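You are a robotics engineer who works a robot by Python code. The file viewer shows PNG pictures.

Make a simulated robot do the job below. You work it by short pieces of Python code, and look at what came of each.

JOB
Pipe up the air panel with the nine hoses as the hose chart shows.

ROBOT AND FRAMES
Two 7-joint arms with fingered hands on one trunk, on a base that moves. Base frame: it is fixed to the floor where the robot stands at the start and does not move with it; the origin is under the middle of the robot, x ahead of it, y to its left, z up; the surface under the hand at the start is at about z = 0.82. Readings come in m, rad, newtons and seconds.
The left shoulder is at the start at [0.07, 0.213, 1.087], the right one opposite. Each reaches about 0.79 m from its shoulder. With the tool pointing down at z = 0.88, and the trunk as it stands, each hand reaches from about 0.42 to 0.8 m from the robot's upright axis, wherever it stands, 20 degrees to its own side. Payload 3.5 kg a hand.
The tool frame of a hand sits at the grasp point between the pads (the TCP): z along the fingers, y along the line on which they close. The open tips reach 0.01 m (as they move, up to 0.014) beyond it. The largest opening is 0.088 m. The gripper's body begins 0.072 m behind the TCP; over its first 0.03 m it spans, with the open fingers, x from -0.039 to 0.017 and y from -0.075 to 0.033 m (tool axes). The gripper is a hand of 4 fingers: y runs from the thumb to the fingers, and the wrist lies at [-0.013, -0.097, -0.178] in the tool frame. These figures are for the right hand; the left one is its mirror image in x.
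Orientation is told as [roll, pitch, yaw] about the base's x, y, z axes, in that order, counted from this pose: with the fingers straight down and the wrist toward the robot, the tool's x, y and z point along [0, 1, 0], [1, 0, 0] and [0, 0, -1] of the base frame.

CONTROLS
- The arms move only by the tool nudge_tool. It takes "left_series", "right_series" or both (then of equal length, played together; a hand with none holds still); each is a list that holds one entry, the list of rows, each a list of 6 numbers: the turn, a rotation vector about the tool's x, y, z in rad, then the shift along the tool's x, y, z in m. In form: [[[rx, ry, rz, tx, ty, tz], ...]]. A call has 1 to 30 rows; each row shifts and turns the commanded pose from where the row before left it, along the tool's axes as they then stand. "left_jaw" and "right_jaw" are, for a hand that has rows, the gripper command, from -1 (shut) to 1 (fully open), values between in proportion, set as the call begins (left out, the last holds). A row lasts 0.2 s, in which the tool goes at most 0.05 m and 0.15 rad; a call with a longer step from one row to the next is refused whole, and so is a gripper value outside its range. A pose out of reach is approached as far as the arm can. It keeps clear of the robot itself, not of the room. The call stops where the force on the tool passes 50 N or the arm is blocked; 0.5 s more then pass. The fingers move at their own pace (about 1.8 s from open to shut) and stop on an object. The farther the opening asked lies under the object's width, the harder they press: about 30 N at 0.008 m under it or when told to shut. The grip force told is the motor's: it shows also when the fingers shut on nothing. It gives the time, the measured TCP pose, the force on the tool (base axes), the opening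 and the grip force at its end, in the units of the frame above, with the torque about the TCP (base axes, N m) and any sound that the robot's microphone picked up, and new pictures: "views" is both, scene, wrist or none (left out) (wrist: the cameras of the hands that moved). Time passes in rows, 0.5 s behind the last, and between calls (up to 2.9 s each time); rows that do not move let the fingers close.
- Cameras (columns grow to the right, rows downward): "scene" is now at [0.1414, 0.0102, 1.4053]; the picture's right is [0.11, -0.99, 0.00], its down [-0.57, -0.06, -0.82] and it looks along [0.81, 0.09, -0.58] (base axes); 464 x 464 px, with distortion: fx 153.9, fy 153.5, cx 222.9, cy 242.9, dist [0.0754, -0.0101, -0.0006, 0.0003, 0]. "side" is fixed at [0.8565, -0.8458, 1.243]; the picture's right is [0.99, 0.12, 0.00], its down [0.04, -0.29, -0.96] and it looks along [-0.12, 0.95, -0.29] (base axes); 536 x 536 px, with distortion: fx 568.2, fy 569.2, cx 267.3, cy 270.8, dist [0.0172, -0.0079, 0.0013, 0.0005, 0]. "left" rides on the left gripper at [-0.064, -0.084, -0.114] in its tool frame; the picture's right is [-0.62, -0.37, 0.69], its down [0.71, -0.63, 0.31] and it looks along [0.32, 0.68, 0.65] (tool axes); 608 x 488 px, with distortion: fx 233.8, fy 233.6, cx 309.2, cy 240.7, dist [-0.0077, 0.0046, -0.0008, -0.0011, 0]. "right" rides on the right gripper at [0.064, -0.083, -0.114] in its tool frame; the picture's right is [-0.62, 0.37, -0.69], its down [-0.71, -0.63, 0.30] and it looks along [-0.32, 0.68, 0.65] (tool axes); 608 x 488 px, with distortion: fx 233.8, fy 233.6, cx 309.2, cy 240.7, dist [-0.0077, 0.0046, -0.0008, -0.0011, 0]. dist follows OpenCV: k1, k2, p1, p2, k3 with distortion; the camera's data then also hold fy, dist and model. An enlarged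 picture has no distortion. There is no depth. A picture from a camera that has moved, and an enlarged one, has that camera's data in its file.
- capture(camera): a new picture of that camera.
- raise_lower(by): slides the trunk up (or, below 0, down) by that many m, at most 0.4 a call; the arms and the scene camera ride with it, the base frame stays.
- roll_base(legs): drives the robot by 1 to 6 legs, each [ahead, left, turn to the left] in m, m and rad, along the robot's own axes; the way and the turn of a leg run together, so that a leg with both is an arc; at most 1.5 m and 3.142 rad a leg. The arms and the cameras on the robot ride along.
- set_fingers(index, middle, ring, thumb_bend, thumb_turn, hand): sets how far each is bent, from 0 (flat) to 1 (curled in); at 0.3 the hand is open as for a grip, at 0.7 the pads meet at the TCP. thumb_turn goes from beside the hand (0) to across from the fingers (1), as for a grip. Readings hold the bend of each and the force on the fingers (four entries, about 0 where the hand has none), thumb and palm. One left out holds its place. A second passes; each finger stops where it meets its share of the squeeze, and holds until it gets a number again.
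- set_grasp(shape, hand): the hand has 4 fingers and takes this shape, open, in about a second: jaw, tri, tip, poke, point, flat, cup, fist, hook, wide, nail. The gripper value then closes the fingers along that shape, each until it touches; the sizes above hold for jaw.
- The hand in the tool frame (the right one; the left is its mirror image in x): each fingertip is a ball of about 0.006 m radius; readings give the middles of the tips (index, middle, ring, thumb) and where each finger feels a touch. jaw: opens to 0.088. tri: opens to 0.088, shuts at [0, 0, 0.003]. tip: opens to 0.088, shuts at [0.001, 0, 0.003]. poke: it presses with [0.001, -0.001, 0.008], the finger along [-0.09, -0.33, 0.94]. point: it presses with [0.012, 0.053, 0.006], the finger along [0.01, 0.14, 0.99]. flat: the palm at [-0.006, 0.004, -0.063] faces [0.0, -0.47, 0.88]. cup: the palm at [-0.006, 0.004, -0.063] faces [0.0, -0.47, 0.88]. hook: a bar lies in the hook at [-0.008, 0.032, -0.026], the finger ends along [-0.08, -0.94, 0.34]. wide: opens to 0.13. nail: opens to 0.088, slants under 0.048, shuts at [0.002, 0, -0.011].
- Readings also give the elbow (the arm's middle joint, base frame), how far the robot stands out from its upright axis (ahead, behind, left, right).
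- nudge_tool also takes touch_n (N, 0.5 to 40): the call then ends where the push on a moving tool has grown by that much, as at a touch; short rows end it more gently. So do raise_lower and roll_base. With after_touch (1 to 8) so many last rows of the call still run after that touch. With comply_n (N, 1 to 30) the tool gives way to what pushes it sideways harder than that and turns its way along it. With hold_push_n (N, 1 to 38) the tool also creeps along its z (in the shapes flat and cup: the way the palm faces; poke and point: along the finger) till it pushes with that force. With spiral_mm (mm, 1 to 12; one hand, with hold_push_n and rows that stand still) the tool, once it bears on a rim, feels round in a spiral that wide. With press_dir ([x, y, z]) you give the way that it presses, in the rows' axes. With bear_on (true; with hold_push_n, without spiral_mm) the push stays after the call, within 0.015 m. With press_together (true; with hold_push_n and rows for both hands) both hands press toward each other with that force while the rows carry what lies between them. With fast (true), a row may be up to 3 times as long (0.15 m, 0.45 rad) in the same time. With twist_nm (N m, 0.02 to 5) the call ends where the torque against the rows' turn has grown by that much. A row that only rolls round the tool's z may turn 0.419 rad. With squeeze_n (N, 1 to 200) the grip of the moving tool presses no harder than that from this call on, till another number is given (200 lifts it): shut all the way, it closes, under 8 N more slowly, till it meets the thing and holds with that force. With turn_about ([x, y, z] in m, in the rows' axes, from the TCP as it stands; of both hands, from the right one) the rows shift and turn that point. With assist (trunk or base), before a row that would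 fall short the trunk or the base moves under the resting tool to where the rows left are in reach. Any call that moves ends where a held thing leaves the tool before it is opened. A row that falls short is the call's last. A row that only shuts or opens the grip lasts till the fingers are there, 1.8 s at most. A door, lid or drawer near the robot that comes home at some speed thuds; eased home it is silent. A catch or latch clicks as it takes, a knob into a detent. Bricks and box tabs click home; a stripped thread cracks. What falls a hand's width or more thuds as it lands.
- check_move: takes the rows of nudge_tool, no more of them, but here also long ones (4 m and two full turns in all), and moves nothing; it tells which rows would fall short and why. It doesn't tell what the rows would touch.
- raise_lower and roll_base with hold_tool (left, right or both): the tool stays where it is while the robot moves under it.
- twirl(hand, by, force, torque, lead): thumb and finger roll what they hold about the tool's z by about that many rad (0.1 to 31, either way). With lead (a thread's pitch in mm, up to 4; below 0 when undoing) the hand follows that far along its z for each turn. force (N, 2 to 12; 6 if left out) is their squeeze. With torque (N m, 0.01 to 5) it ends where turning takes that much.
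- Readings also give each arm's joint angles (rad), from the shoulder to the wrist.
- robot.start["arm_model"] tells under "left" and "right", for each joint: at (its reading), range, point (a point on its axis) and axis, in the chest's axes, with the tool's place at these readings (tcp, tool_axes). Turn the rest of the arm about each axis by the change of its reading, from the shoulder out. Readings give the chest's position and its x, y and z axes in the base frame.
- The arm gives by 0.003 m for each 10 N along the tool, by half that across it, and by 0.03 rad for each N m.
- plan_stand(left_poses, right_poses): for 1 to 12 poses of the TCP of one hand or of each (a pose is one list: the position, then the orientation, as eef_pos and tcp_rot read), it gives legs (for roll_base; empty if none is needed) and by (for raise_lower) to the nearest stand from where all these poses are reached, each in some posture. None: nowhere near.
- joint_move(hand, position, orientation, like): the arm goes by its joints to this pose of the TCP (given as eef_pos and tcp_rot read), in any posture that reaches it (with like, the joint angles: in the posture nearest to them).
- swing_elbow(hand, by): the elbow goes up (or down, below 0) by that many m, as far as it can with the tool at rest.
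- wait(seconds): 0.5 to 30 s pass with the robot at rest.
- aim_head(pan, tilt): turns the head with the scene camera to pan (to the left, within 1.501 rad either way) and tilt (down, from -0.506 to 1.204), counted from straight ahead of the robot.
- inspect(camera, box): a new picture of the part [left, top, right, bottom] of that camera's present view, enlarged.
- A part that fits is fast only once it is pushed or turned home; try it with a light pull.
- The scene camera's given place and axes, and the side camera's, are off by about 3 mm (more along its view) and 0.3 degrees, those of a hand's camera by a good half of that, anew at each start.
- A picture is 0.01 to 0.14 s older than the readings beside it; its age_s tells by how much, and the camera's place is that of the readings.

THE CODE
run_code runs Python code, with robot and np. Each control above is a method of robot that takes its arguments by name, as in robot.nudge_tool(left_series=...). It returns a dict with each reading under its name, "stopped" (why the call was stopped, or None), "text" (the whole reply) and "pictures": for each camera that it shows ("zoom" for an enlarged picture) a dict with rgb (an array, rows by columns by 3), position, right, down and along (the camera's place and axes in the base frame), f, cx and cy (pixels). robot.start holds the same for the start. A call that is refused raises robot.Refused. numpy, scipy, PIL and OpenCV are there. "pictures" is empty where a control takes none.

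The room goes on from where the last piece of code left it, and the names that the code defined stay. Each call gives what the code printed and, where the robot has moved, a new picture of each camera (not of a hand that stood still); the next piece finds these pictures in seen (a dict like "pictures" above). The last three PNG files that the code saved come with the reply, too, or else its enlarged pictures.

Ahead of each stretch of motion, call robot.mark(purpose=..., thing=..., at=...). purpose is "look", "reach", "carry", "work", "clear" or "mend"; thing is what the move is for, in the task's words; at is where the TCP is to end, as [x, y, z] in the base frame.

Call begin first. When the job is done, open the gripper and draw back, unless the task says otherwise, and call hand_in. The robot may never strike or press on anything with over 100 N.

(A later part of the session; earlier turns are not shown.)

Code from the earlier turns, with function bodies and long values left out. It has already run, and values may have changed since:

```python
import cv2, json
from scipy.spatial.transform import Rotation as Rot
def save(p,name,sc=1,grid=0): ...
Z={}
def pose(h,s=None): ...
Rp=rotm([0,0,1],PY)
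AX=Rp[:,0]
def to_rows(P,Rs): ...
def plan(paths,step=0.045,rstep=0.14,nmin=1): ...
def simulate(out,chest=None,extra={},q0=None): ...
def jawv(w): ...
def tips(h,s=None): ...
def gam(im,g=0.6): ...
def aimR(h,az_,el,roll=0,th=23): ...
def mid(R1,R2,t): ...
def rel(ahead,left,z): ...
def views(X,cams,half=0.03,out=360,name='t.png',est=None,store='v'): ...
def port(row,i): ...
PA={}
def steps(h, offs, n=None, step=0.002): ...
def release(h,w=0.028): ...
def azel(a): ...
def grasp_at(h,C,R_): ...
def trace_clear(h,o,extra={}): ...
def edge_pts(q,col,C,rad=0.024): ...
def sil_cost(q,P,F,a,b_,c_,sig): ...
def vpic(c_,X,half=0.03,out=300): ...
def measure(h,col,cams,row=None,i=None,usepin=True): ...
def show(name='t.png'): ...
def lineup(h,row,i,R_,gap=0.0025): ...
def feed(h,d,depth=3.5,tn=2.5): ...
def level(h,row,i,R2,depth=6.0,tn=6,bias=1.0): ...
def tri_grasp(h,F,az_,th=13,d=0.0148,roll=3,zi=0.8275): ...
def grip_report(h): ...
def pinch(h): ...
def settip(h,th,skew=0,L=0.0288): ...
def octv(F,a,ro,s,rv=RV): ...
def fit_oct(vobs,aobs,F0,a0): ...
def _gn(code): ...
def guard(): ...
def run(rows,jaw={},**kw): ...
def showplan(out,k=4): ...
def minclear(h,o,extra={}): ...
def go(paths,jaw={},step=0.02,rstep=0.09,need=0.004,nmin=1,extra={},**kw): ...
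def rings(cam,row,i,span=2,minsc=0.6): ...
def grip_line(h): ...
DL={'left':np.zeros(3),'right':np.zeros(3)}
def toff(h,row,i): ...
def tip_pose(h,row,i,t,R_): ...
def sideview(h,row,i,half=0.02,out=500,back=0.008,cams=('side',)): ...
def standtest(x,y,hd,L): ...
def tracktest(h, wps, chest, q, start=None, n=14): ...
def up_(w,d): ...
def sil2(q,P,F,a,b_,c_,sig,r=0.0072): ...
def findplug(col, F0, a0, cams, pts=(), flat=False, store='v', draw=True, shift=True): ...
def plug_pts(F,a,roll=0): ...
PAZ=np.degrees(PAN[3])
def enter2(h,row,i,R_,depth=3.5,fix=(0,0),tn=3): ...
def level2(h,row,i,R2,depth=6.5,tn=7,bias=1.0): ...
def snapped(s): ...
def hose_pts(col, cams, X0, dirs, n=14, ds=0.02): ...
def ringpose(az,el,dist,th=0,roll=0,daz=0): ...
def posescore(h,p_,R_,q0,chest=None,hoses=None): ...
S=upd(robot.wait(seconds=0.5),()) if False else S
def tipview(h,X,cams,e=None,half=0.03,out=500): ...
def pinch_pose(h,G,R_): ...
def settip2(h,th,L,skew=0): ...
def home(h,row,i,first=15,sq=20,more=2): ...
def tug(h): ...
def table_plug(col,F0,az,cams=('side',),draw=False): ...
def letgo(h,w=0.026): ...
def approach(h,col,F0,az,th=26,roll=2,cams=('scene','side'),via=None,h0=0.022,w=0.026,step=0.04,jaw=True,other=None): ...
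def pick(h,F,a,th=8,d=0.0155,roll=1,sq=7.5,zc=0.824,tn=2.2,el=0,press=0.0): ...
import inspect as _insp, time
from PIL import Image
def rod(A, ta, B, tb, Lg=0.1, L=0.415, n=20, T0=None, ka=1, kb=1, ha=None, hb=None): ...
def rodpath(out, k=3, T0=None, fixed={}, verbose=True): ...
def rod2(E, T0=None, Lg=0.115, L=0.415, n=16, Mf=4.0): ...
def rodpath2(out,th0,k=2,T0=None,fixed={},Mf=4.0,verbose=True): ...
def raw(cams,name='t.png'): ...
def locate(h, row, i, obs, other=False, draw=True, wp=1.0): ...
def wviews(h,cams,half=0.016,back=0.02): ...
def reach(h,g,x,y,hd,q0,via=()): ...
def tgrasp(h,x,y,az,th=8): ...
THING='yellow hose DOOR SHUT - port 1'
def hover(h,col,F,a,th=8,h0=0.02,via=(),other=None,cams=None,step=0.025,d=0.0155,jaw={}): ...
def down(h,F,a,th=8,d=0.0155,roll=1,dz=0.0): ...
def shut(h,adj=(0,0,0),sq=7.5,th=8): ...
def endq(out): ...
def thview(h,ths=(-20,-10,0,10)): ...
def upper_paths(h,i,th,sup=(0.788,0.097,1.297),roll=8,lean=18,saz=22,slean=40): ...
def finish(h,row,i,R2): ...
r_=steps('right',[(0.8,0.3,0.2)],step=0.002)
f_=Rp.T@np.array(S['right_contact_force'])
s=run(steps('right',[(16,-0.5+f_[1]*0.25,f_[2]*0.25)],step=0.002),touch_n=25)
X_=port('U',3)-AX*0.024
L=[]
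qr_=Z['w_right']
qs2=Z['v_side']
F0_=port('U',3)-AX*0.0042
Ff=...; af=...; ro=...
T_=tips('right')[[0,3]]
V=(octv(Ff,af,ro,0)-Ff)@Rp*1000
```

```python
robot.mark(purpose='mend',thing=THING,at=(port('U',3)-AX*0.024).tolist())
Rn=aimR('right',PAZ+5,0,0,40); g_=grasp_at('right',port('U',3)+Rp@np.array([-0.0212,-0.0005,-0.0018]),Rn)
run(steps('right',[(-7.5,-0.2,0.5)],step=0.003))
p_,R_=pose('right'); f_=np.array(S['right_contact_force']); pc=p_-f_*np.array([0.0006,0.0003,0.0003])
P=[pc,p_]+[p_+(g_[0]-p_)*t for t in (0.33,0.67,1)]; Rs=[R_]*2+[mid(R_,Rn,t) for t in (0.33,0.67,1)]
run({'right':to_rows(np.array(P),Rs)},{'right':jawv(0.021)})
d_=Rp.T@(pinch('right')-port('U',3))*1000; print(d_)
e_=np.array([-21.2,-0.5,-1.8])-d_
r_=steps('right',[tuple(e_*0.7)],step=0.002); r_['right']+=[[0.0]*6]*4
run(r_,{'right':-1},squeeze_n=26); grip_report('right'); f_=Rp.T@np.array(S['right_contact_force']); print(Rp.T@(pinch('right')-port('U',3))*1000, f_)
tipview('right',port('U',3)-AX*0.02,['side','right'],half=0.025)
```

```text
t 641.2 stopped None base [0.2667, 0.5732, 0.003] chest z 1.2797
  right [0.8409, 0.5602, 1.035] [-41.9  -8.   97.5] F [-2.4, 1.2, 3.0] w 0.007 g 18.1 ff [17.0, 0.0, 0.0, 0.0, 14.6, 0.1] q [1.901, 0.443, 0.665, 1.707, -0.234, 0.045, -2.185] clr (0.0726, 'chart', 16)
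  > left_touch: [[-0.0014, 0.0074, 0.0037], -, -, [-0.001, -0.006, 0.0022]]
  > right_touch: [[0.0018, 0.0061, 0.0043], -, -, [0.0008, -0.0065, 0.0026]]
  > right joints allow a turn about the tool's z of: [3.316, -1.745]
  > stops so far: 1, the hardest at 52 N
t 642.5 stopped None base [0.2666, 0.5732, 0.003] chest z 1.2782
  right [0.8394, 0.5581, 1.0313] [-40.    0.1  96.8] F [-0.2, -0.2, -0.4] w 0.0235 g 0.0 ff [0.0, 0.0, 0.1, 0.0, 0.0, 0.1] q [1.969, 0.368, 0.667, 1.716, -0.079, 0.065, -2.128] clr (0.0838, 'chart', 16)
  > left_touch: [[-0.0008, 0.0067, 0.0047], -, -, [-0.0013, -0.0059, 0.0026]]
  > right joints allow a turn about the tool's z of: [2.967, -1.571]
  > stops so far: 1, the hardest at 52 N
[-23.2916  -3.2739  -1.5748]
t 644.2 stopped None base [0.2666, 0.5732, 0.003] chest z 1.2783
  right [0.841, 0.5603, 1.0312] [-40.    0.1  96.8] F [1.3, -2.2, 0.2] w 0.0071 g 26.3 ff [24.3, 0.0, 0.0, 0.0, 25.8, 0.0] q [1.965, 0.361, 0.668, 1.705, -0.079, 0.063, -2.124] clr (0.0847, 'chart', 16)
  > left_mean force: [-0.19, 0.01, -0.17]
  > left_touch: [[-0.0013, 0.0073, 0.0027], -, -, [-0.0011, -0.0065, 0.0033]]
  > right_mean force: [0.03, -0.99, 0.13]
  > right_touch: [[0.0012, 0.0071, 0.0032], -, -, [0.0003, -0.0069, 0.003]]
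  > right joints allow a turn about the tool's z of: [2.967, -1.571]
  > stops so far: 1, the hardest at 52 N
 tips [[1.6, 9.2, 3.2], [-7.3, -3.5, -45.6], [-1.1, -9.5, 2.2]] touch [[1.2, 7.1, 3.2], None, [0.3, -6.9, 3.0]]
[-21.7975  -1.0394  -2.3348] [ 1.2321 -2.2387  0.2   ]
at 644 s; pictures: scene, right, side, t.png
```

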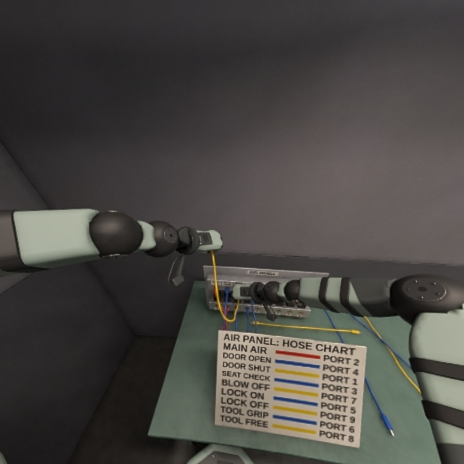

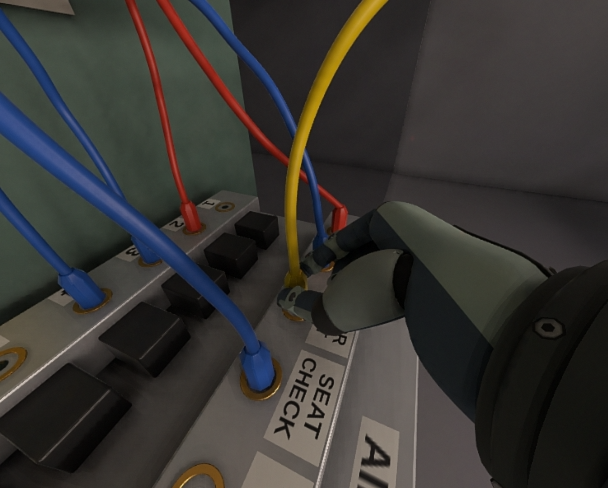

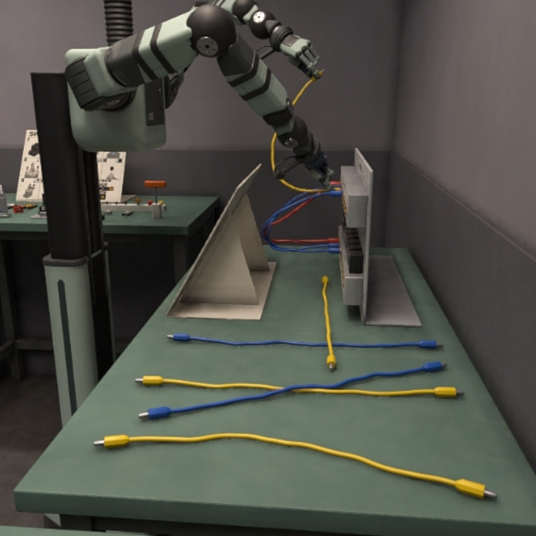

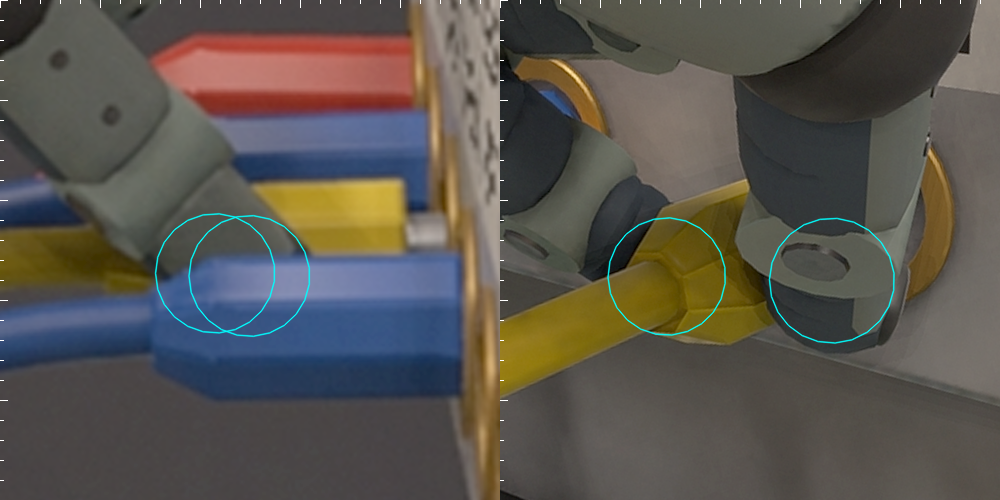

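```python
robot.mark(purpose='work',thing=THING,at=(port('U',3)-AX*0.018).tolist())
s=run(steps('right',[(21,-1.2,-0.5)],step=0.002),touch_n=28); grip_report('right'); print(snapped(s))
sideview('right','U',3,cams=('side',),back=0.016,half=0.025)
```

```text
t 646.8 stopped None base [0.2665, 0.5732, 0.003] chest z 1.2771
  right [0.8471, 0.5627, 1.0313] [-39.4  -0.1  97.7] F [-23.0, -2.8, 2.7] w 0.0075 g 25.8 ff [25.6, 0.0, 0.0, 0.0, 28.1, 0.0] q [1.943, 0.339, 0.668, 1.625, -0.086, -0.012, -2.112] clr (0.0914, 'chart', 16)
  > left_touch: [[-0.0003, 0.0063, 0.0036], -, -, [-0.0003, -0.0052, 0.0032]]
  > right_touch: [[0.0022, 0.0059, 0.0028], -, -, [0.0054, -0.0073, 0.0019]]
  > right joints allow a turn about the tool's z of: [3.84, -1.571]
  > stops so far: 1, the hardest at 52 N
 tips [[1.6, 9.2, 3.2], [-6.8, -0.9, -49.2], [5.9, -9.9, 2.7]] touch [[2.2, 5.9, 2.8], None, [5.4, -7.3, 1.9]]
False
at 647 s; pictures: scene, right, left, side, t.png
```

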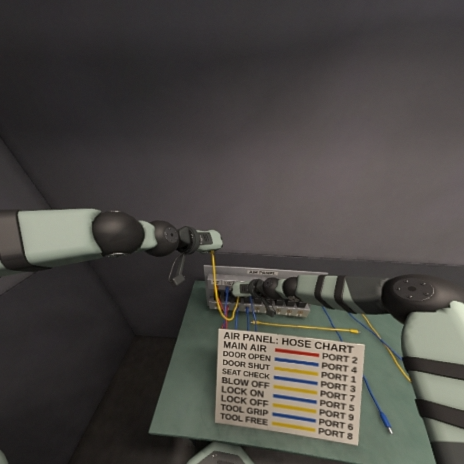

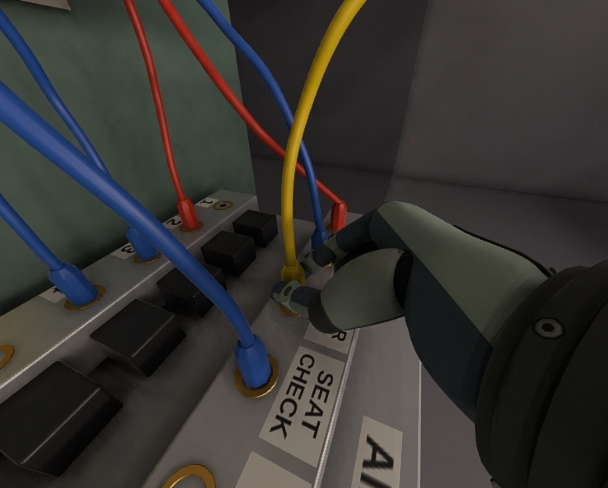

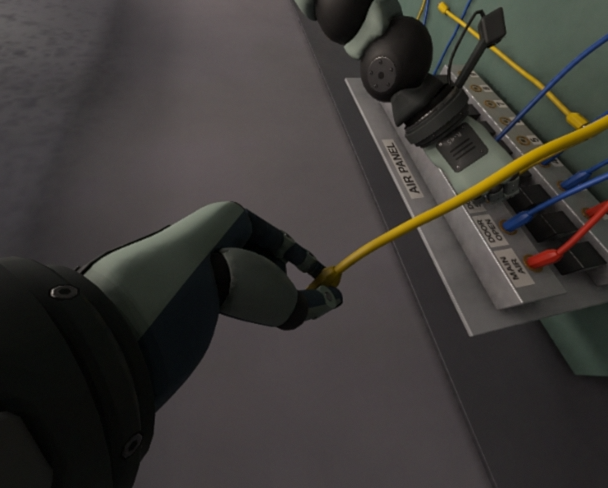

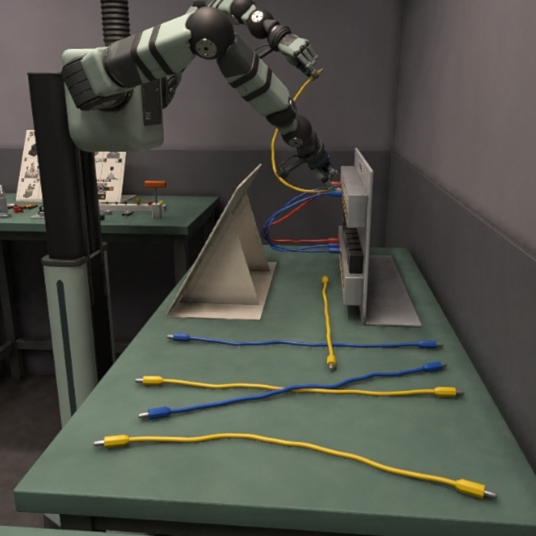

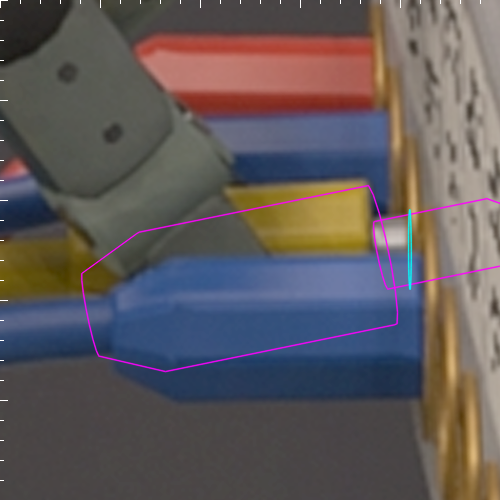

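```python
s=run(steps('right',[(0.5,-3.5,0.9)],step=0.001)); grip_report('right'); print(snapped(s))
sideview('right','U',3,cams=('side',),back=0.016,half=0.025)
```

```text
t 647.8 stopped None base [0.2667, 0.5733, 0.003] chest z 1.2789
  right [0.8525, 0.5609, 1.0327] [-39.4  -0.2  97.9] F [-17.3, 1.1, 1.8] w 0.0075 g 25.8 ff [27.9, 0.0, 0.0, 0.0, 26.0, 0.0] q [1.944, 0.342, 0.667, 1.618, -0.091, -0.019, -2.115] clr (0.0965, 'chart', 16)
  > left_touch: [[-0.0008, 0.0072, 0.0028], -, -, [-0.0011, -0.0061, 0.0031]]
  > right_touch: [[0.0021, 0.0066, 0.0027], -, -, [0.0052, -0.0062, 0.0013]]
  > right joints allow a turn about the tool's z of: [3.665, -1.571]
  > heard: snap
  > stops so far: 1, the hardest at 52 N
 tips [[1.6, 9.2, 3.2], [-6.8, -0.9, -49.2], [5.9, -9.9, 2.7]] touch [[2.1, 6.6, 2.7], None, [5.2, -6.2, 1.3]]
True
at 648 s; pictures: scene, right, side, t.png
```

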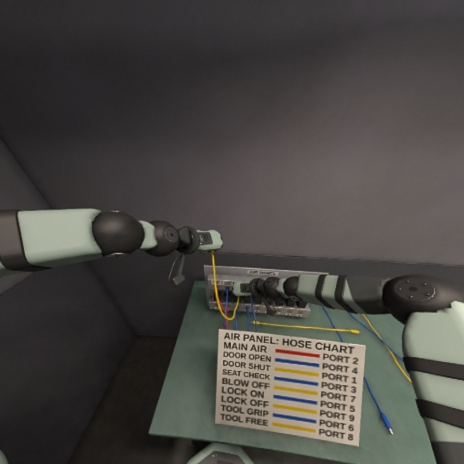

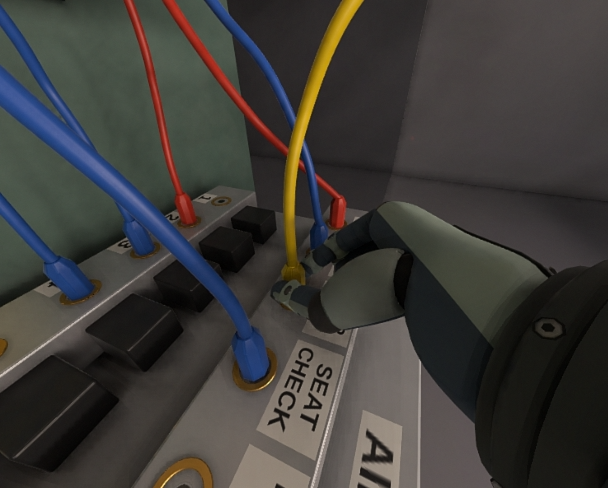

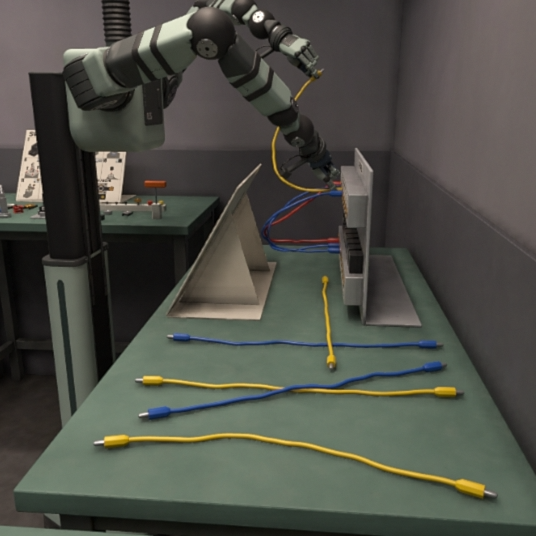

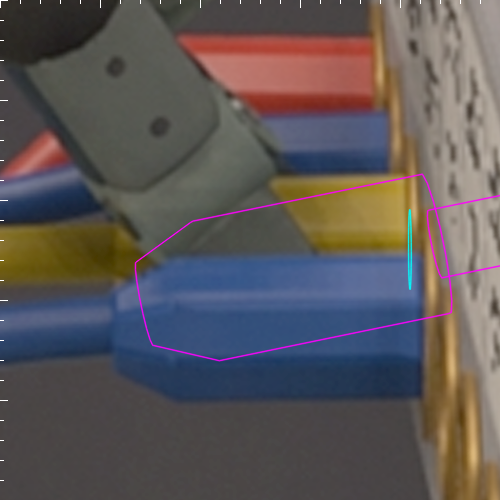

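```python
def home(h,row,i,first=19,sq=24,more=3):
    # push home; under load the hand gives toward the fingers' side, so the push veers toward the thumb
    sg=1 if h=='left' else -1; f=Rp.T@np.array(S[h+'_contact_force'])
    r_=steps(h,[(2.5,f[1]*0.25,f[2]*0.25),(first-2.5,sg*2.6,0)],step=0.002); r_[h]=[[0.0]*6]*2+r_[h]
    s=run(r_,{h:-1},squeeze_n=sq,touch_n=25)
    for k in range(more):
        f=Rp.T@np.array(S[h+'_contact_force'])
        if snapped(s) or s['stopped'] or S[h+'_finger forces'][2]>2: break
        s=run(steps(h,[(float(np.clip((22+f[0])*0.7,0.5,5)),float(np.clip(f[1]*0.4+sg*1.2,-2.5,2.5)),float(np.clip(f[2]*0.3,-1,1)))],step=0.0013))
    grip_report(h); print('SNAP' if snapped(s) else 'no snap'); return snapped(s)
def tug(h):
    f=Rp.T@np.array(S[h+'_contact_force']); b=-f[0]*0.72+5.5; sg=1 if h=='left' else -1
    run(steps(h,[(-b,f[1]*0.3-sg*b*0.13,f[2]*0.3)],step=0.003),squeeze_n=15); print('pull N %.1f'%(np.array(S[h+'_contact_force'])@AX))
tug('right')
robot.mark(purpose='clear',thing=THING,at=[0.80,0.45,1.18])
release('right',0.028)
pl_,Rl_=pose('left'); pr_,Rr_=pose('right')
settip2('left',-10,0.0295); Ri_=aimR('left',PAZ-3,0,9,15); gL=tip_pose('left','L',1,(-8,0,0),Ri_)
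wr=(rel(0.535,-0.13,1.18),aimR('right',-45,0,4,20))
paths={'right':[(pr_+[-0.012,-0.002,0.028],Rr_),(pr_+[-0.025,-0.04,0.10],mid(Rr_,wr[1],0.3)),wr],
 'left':[(np.array([0.80,0.715,1.18]),aimR('left',22,0,9,32)),(np.array([0.812,0.735,1.045]),aimR('left',14,0,10,26)),(np.array([0.815,0.728,0.96]),aimR('left',8,0,9,20)),(np.array([0.818,0.698,0.895]),aimR('left',1,0,9,16)),gL]}
rows,out=plan(paths,step=0.028,rstep=0.10); simulate(out); trace_clear('right',out['right']); trace_clear('left',out['left'])
res,Tl,th_e=rodpath2({'left':out['left']},(-10,0),k=4,Mf=7,fixed={'right':('U',3)})
```

```text
t 649.7 stopped None base [0.2668, 0.5732, 0.003] chest z 1.2775
  right [0.8487, 0.5605, 1.0314] [-40.4   0.   96.8] F [5.8, 2.0, 0.9] w 0.0079 g 15.4 ff [14.7, 0.0, 0.1, 0.0, 12.7, 0.0] q [1.965, 0.354, 0.66, 1.684, -0.093, 0.049, -2.121] clr (0.0888, 'chart', 16)
  > left_touch: [[-0.0003, 0.0059, 0.0028], -, -, [0.0, -0.0057, 0.0028]]
  > right_touch: [[0.0015, 0.0062, 0.0029], -, -, [0.0037, -0.0065, 0.0023]]
  > right joints allow a turn about the tool's z of: [3.142, -1.571]
  > stops so far: 1, the hardest at 52 N
pull N 5.9
t 653.3 stopped None base [0.2666, 0.5732, 0.003] chest z 1.2777
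  right [0.8491, 0.5608, 1.0354] [-40.3   0.   96.8] F [0.1, 0.0, 0.4] w 0.0282 g 0.2 ff [0.0, 0.0, 0.0, 0.0, 0.0, 0.0] q [1.972, 0.353, 0.66, 1.679, -0.087, 0.038, -2.112] clr (0.0919, 'chart', 16)
  > left_mean force: [-0.17, 0.16, -0.3]
  > left_touch: [[0.0004, 0.0072, 0.004], -, -, [0.0004, -0.0069, 0.0026]]
  > right_mean force: [0.02, 0.36, 0.08]
  > right joints allow a turn about the tool's z of: [3.142, -1.571]
  > stops so far: 1, the hardest at 52 N
 sim right n 21 err 0.0001 clear (0.0126, 'up', 25) limit margin 0.45 q [ 2.52  0.54  0.73  2.01  0.56  0.06 -1.04]
 sim left n 21 err 0.0001 clear (0.0171, 'low', 25) limit margin 0.27 q [ 1.53  0.44  0.71  1.22 -0.15 -0.45 -2.02]
 arm-arm 0.092
right 13up25 17up25 27up25 41up25 49ch19 59ch19 70ch19 79pl25 83pl29 86pl29 90pl29 93pl29 96pl29 100pl29 102pl29 105pl29 107pl29 108pl29 110pl29 110pl29 110pl29 110pl29
left 225pl28 219pl28 206pl28 187pl28 168pl28 148pl29 129pl29 111pl29 95pl29 81pl25 65up29 48up29 38up29 36up25 34up25 31up25 30up23 29up23 30so25 24lo25 19lo25 17lo25
0 l (31.4, 49.4) th -10 ky -4 kp 0| mid [0.683 0.609 1.114] xmin 0.683 zmin 1.029 clear 0.026 chart
4 l (30.6, 44.9) th -10 ky -6 kp 0| mid [0.677 0.638 1.061] xmin 0.677 zmin 1.015 clear 0.027 chart
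8 l (27.4, 39.7) th -10 ky -7 kp -3| mid [0.685 0.645 0.985] xmin 0.685 zmin 0.977 clear 0.030 up
12 l (21.2, 35.7) th -10 ky -4 kp -5| mid [0.695 0.619 0.93 ] xmin 0.695 zmin 0.928 clear 0.030 up
16 l (11.8, 29.5) th -11 ky 2 kp -4| mid [0.693 0.593 0.909] xmin 0.693 zmin 0.882 clear 0.030 up
20 l (3.6, 25.7) th -11 ky 4 kp -1| mid [0.685 0.57  0.909] xmin 0.684 zmin 0.847 clear 0.027 g2
21 l (3.1, 25.6) th -11 ky 3 kp -1| mid [0.684 0.568 0.911] xmin 0.682 zmin 0.846 clear 0.025 g2
at 653 s; pictures: scene, right, side
```

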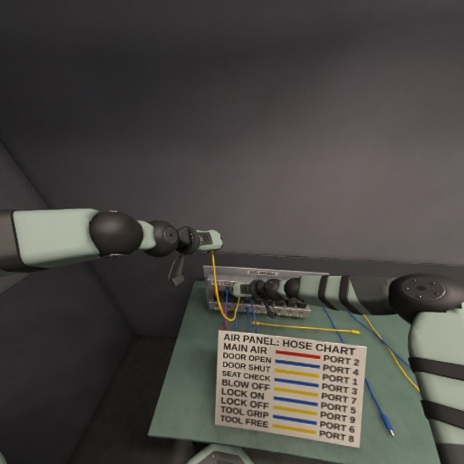

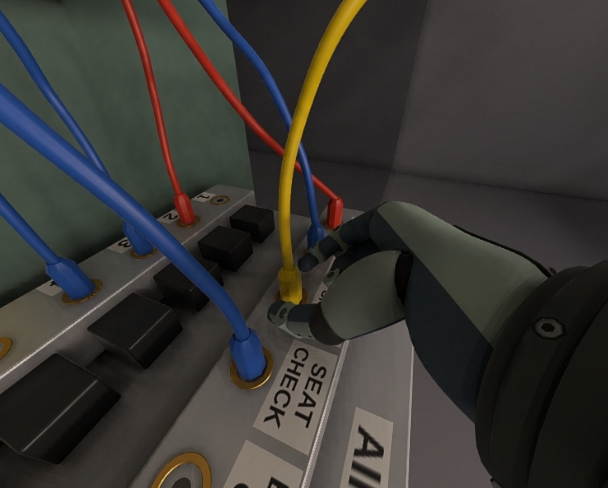

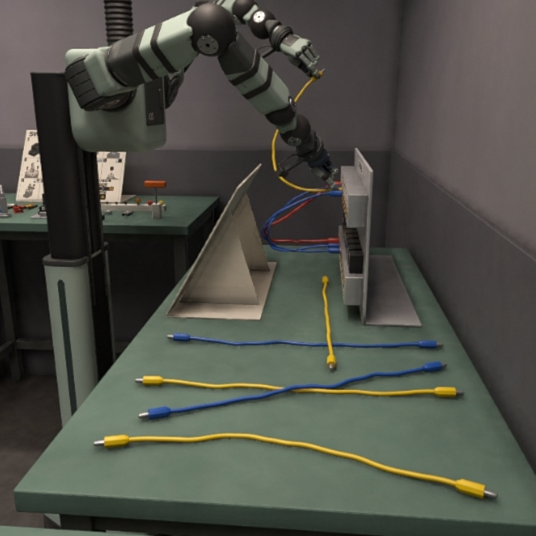

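```python
robot.mark(purpose='carry',thing=THING,at=gL[0].tolist())
s=go(paths,step=0.028,rstep=0.10,need=0.003); grip_report('left')
sideview('left','L',1,cams=('side','left','right'),back=0.018,half=0.03); raw(('side','left','right'),'a.png'); wviews('left',('left','right'),half=0.018)
```

```text
t 658.7 stopped None base [0.2666, 0.5732, 0.003] chest z 1.2781
  right [0.7984, 0.4433, 1.1759] [-19.9  -3.7  45.1] F [1.0, -0.3, -0.4] w 0.0282 g 0.1 ff [0.1, 0.0, 0.0, 0.0, 0.0, 0.0] q [2.531, 0.543, 0.714, 2.035, 0.553, 0.072, -1.028] clr (0.2172, 'chart', 16)
  left [0.8252, 0.6615, 0.8825] [ 14.8  -9.  -90.8] F [0.5, -0.2, -0.4] w 0.0075 g 7.2 ff [7.1, 0.1, 0.1, 0.0, 7.3, 0.1] q [1.539, 0.436, 0.681, 1.243, -0.178, -0.433, -2.0] clr (0.0681, 'up', 16)
  > left_touch: [[0.0002, 0.007, 0.0045], -, -, [-0.0001, -0.0074, 0.0026]]
  > left joints allow a turn about the tool's z of: [2.793, -3.84]
  > right joints allow a turn about the tool's z of: [1.92, -2.443]
  > stops so far: 1, the hardest at 52 N
  off plan mm [-3.6 -1.5 -4.1] deg 0.4
  off plan mm [-0.1  0.9  0.1] deg 0.5
 tips [[0.5, 9.8, 4.1], [7.2, -1.1, -49.0], [0.0, -11.3, 2.5]] touch [[0.2, 7.0, 4.5], None, [-0.1, -7.4, 2.6]]
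at 661 s; pictures: scene, right, left, side, t.png, a.png, w.png
```

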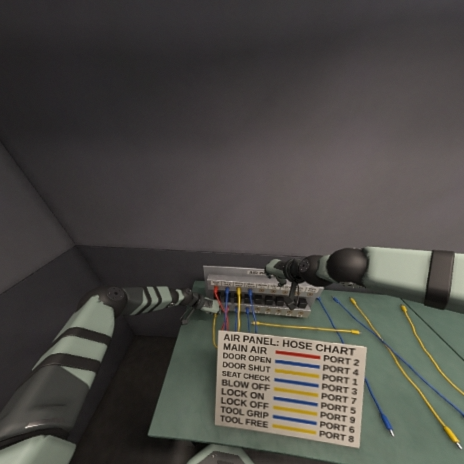

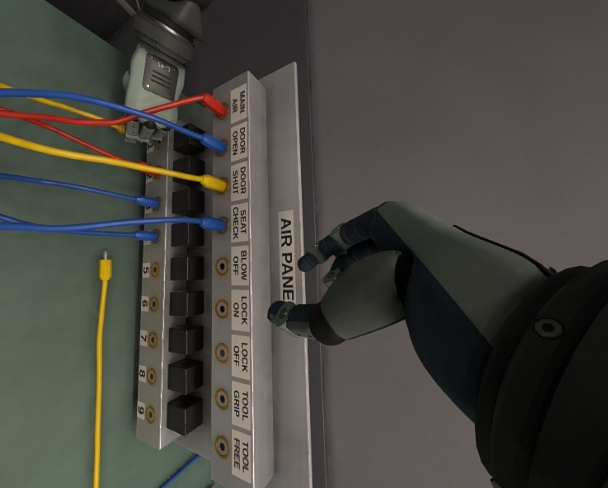

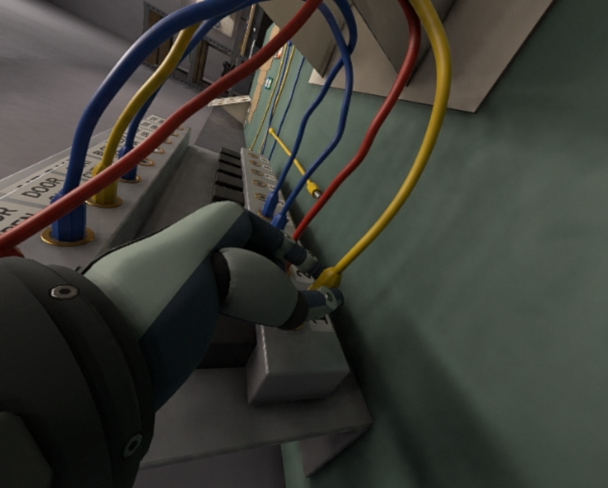

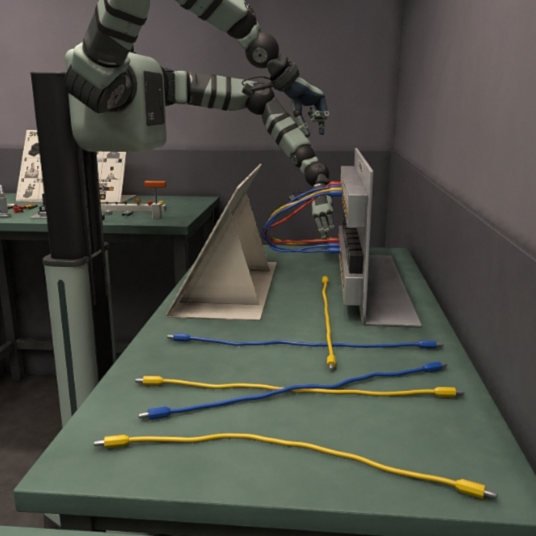

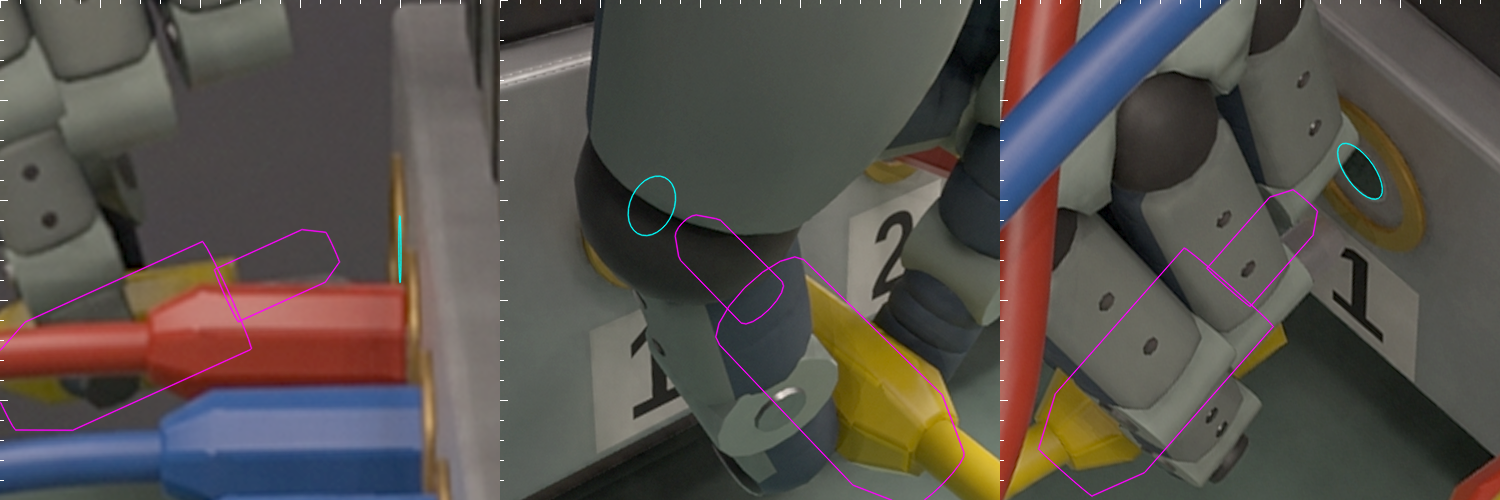

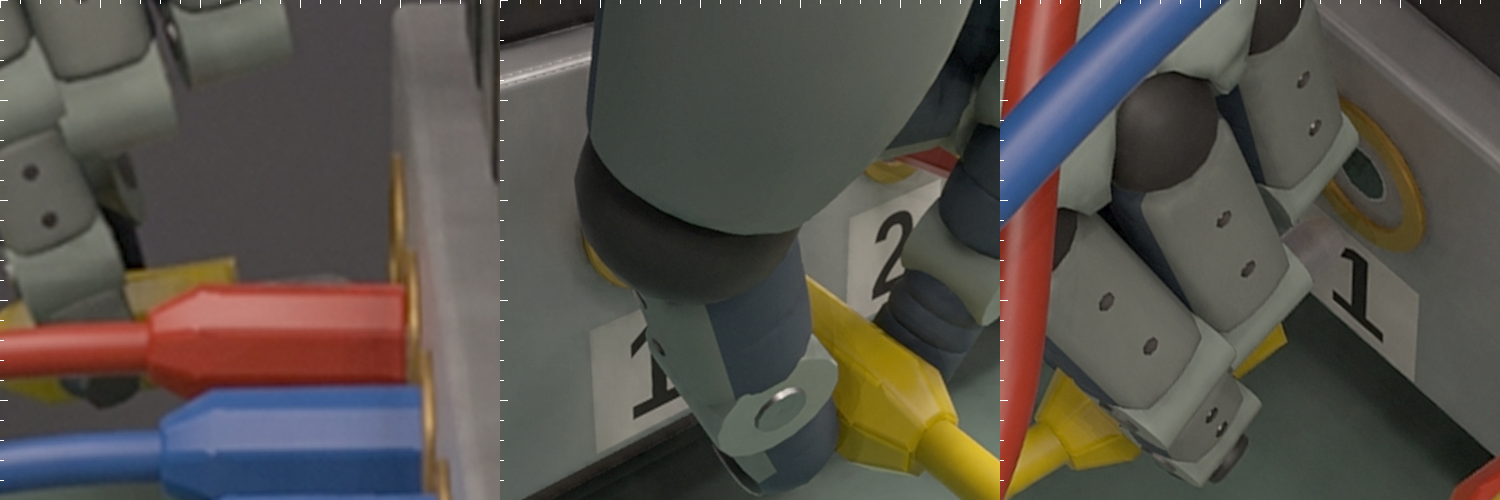

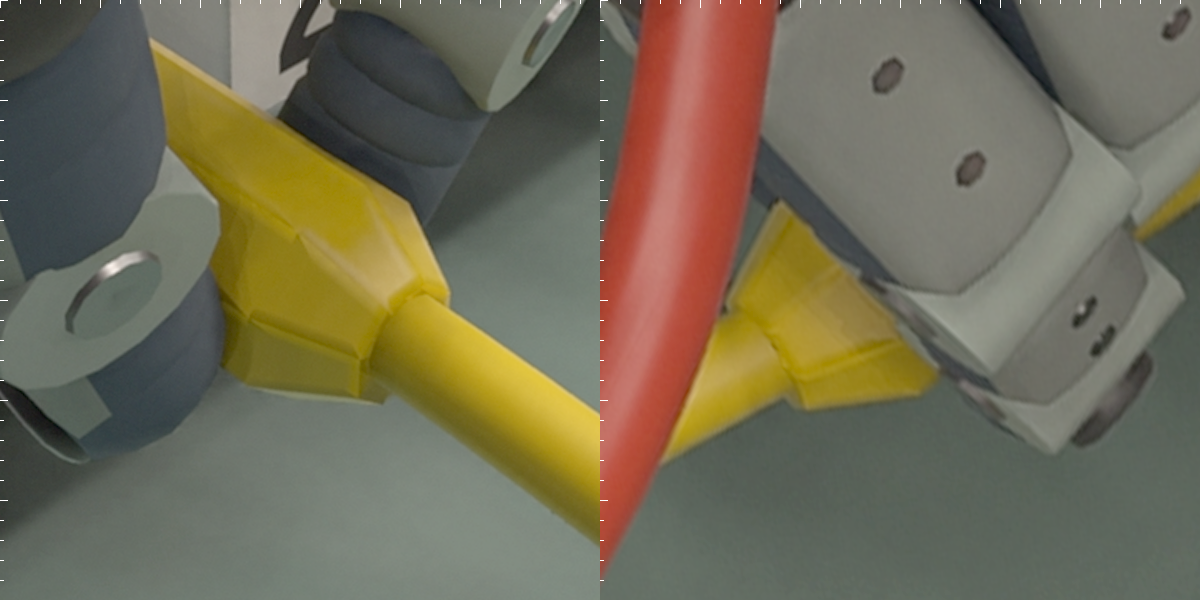

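```python
settip2('left',8,0.031)
locate('left','L',1,[('side',(356,304),0.014),('side',(241,317),0),('side',((125,271),(234,258)),'dir'),('w_left',(409,340),-0.0298),('w_left',((150,40),(409,203)),'dir'),('w_right',(162,352),-0.0298),('right',((237,377),(285,340)),'dir')],other=True)
```

```text
rings left 
 rings right U2(0.4,-0.4|0.65) L3(0.0,0.8|0.65)
left F_tool [17.1  0.4  4.4] tip_tool [31.   0.9  6.1] theta 7.1  skew 2.1
  chi 1.6 hand offset [-0.6  0.1  0.6] grip centre behind front 16.9 tip sd [0.3 1.2 0.4]
tip to port (in, left, up) mm [-5.2 -1.3 -6.4] plug yaw -3.5 pitch 7.9
at 664 s; pictures: none, as the robot has not moved
```

```python
import os
print(os.getcwd(), os.path.getmtime('t.png'), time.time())
Image.open('t.png').save('c.png')
```

```text
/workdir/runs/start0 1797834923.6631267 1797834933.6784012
at 664 s; pictures: none, as the robot has not moved
```

```python
im_=Image.open('t.png'); print(im_.size); im_.resize((1800,int(im_.size[1]*1800/im_.size[0]))).save('c.png')
_save0=save
def save(p,name,sc=1,grid=0):
    if isinstance(p,np.ndarray) and p.shape[1]>1800: p=cv2.resize(p,(1800,int(p.shape[0]*1800/p.shape[1])),interpolation=cv2.INTER_AREA)
    return _save0(p,name,sc,grid)
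```

```text
(2250, 450)
at 664 s; pictures: c.png
```

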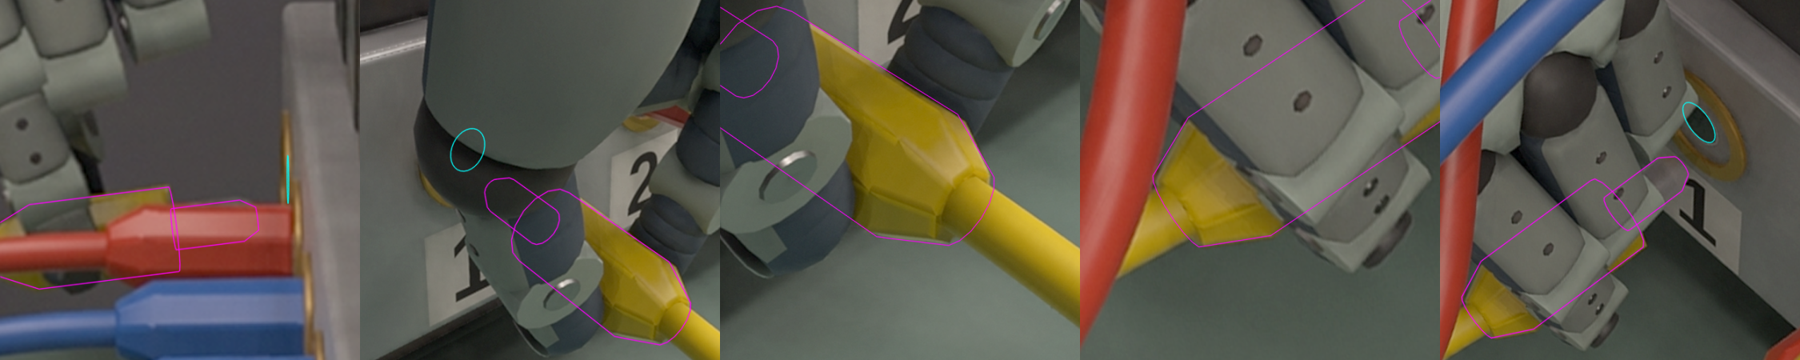

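```python
def enter3(h,row,i,R_,depth=3.5,fix=(0,0),tn=3):
    # one open-loop path from the measured place: to 2 mm before the hole, then in along the plug
    a=Rp.T@(R_@PA[h]); sl=a[1:]/a[0]*0.5; p0,R0_=pose(h); d=toff(h,row,i)*1000
    x0=min(-2.2,max(d[0],-3.0)); g1=tip_pose(h,row,i,(x0,fix[0]+sl[0]*(x0+1),fix[1]+sl[1]*(x0+1)),R_); g2=tip_pose(h,row,i,(depth,fix[0]+sl[0]*(depth+1)*0.5,fix[1]+sl[1]*(depth+1)*0.5),R_)
    n1=max(2,int(np.ceil(max(np.linalg.norm(g1[0]-p0)/0.003,Rot.from_matrix(R0_.T@R_).magnitude()/0.04)))); n2=4
    P=[p0]+[p0+(g1[0]-p0)*t for t in np.arange(1,n1+1)/n1]+[g1[0]+(g2[0]-g1[0])*t for t in np.arange(1,n2+1)/n2]; Rs=[R0_]+[mid(R0_,R_,t) for t in np.arange(1,n1+1)/n1]+[R_]*n2
    c,e=minclear(h,(P,Rs)); assert c>0.0005 and e<0.002,(c,e)
    robot.mark(purpose='work',thing=THING,at=(port(row,i)-AX*0.0145).tolist())
    s=run({h:to_rows(np.array(P),Rs)},touch_n=tn)
    if not s['stopped']: DL[h]=DL[h]+0.7*(g2[0]-pose(h)[0])
    toff(h,row,i); grip_report(h); return s
Ri_=aimR('left',PAZ-1,0,8,18)
enter3('left','L',1,Ri_)
sideview('left','L',1,cams=('side','right'),back=0.012,half=0.025)
```

```text
tip to port (in, left, up) mm [-5.2 -1.3 -6.4] plug yaw -3.5 pitch 7.9
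t 665.2 stopped None base [0.2666, 0.5732, 0.003] chest z 1.2781
  left [0.8342, 0.6604, 0.8864] [ 18.2  -8.  -89.7] F [-0.8, -0.3, -1.0] w 0.0067 g 7.5 ff [7.5, 0.0, 0.1, 0.0, 7.3, 0.0] q [1.562, 0.44, 0.67, 1.283, -0.18, -0.346, -2.018] clr (0.0685, 'up', 16)
  > left_touch: [[0.0003, 0.006, 0.0043], -, -, [-0.0002, -0.0072, 0.0027]]
  > left joints allow a turn about the tool's z of: [2.269, -3.84]
  > stops so far: 1, the hardest at 52 N
tip to port (in, left, up) mm [ 3.5 -0.7  0. ] plug yaw -2.0 pitch 11.2
 tips [[-0.2, 10.0, 4.3], [7.2, -1.1, -49.0], [-0.3, -12.1, 2.8]] touch [[0.3, 6.0, 4.3], None, [-0.2, -7.2, 2.7]]
at 665 s; pictures: scene, left, side, t.png
```

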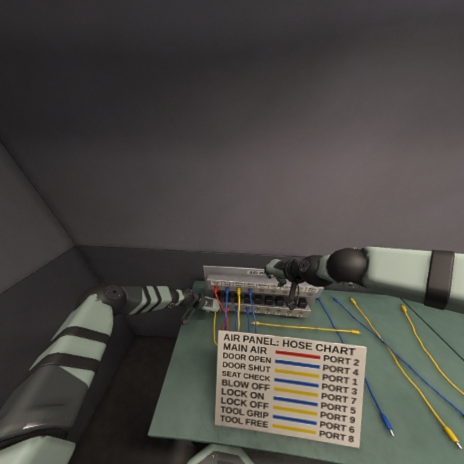

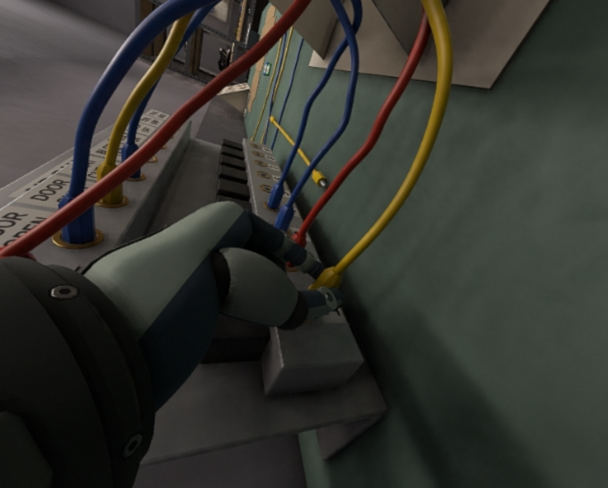

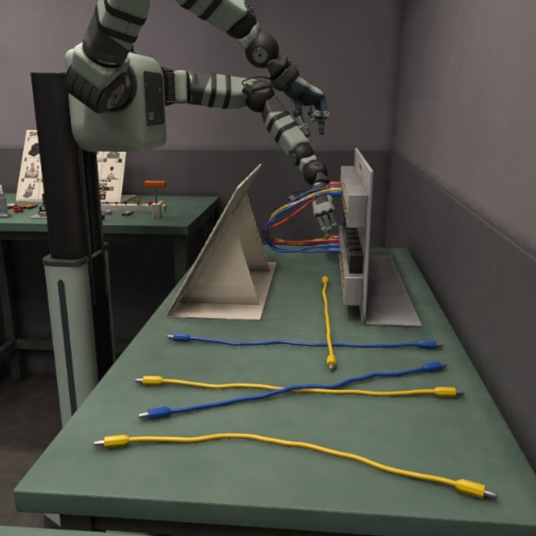

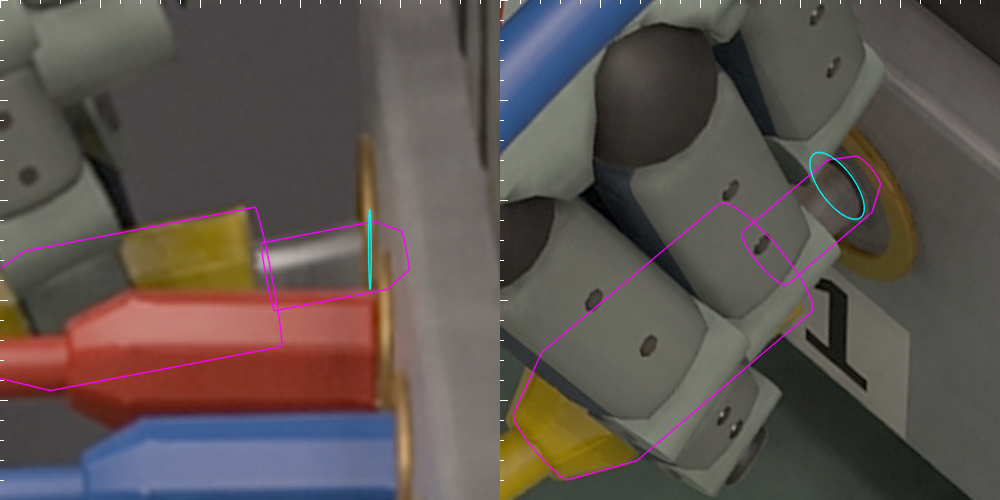

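```python
finish('left','L',1,aimR('left',PAZ-2,0,8,30))
```

```text
t 666.9 stopped None base [0.2666, 0.5732, 0.003] chest z 1.2796
  left [0.8343, 0.6611, 0.891] [ 29.6  -7.8 -90. ] F [-3.6, -1.7, -0.6] w 0.0067 g 7.4 ff [7.8, 0.0, 0.0, 0.1, 7.4, 0.0] q [1.553, 0.503, 0.675, 1.422, -0.257, -0.119, -2.199] clr (0.0913, 'up', 16)
  > left_touch: [[-0.0009, 0.006, 0.004], -, -, [-0.0007, -0.0081, 0.0023]]
  > left joints allow a turn about the tool's z of: [1.92, -4.189]
  > stops so far: 1, the hardest at 52 N
tip to port (in, left, up) mm [ 4.7  1.1 -1.3] plug yaw 0.0 pitch 0.0
t 669.8 stopped None base [0.2665, 0.5732, 0.003] chest z 1.28
  left [0.844, 0.6607, 0.8919] [ 29.2  -8.  -90.6] F [-20.3, -2.5, 0.8] w 0.0065 g 23.8 ff [26.4, 0.1, 0.0, 0.0, 24.8, 0.0] q [1.534, 0.475, 0.682, 1.337, -0.257, -0.185, -2.173] clr (0.0823, 'up', 16)
  > left_touch: [[-0.0004, 0.0067, 0.0033], -, -, [-0.0028, -0.0065, 0.0017]]
  > left joints allow a turn about the tool's z of: [2.094, -4.014]
  > stops so far: 1, the hardest at 52 N
t 670.2 stopped None base [0.2665, 0.5732, 0.003] chest z 1.2799
  left [0.8448, 0.6602, 0.8913] [ 29.2  -8.  -90.6] F [-20.2, -1.9, 1.6] w 0.0067 g 23.9 ff [26.8, 0.0, 0.1, 0.0, 24.9, 0.1] q [1.534, 0.471, 0.684, 1.33, -0.257, -0.192, -2.171] clr (0.0804, 'up', 16)
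  > left_touch: [[-0.0011, 0.0069, 0.0026], -, -, [-0.0044, -0.0076, 0.0016]]
  > left joints allow a turn about the tool's z of: [2.094, -4.014]
  > stops so far: 1, the hardest at 52 N
t 670.9 stopped None base [0.2667, 0.5732, 0.003] chest z 1.2796
  left [0.8485, 0.6619, 0.8944] [ 29.2  -8.  -90.6] F [-16.1, -3.7, 1.7] w 0.0067 g 23.9 ff [26.7, 0.1, 0.1, 0.0, 23.6, 0.0] q [1.534, 0.471, 0.686, 1.323, -0.257, -0.195, -2.169] clr (0.0787, 'up', 16)
  > left_touch: [[-0.0012, 0.0068, 0.0029], -, -, [-0.0043, -0.0059, 0.0016]]
  > left joints allow a turn about the tool's z of: [2.094, -4.014]
  > heard: snap
  > stops so far: 1, the hardest at 52 N
 tips [[-1.0, 9.1, 3.3], [7.2, -1.1, -49.0], [-5.3, -10.0, 2.1]] touch [[-1.2, 6.8, 2.9], None, [-4.3, -5.9, 1.6]]
SNAP
at 671 s; pictures: scene, left, side, t.png
```

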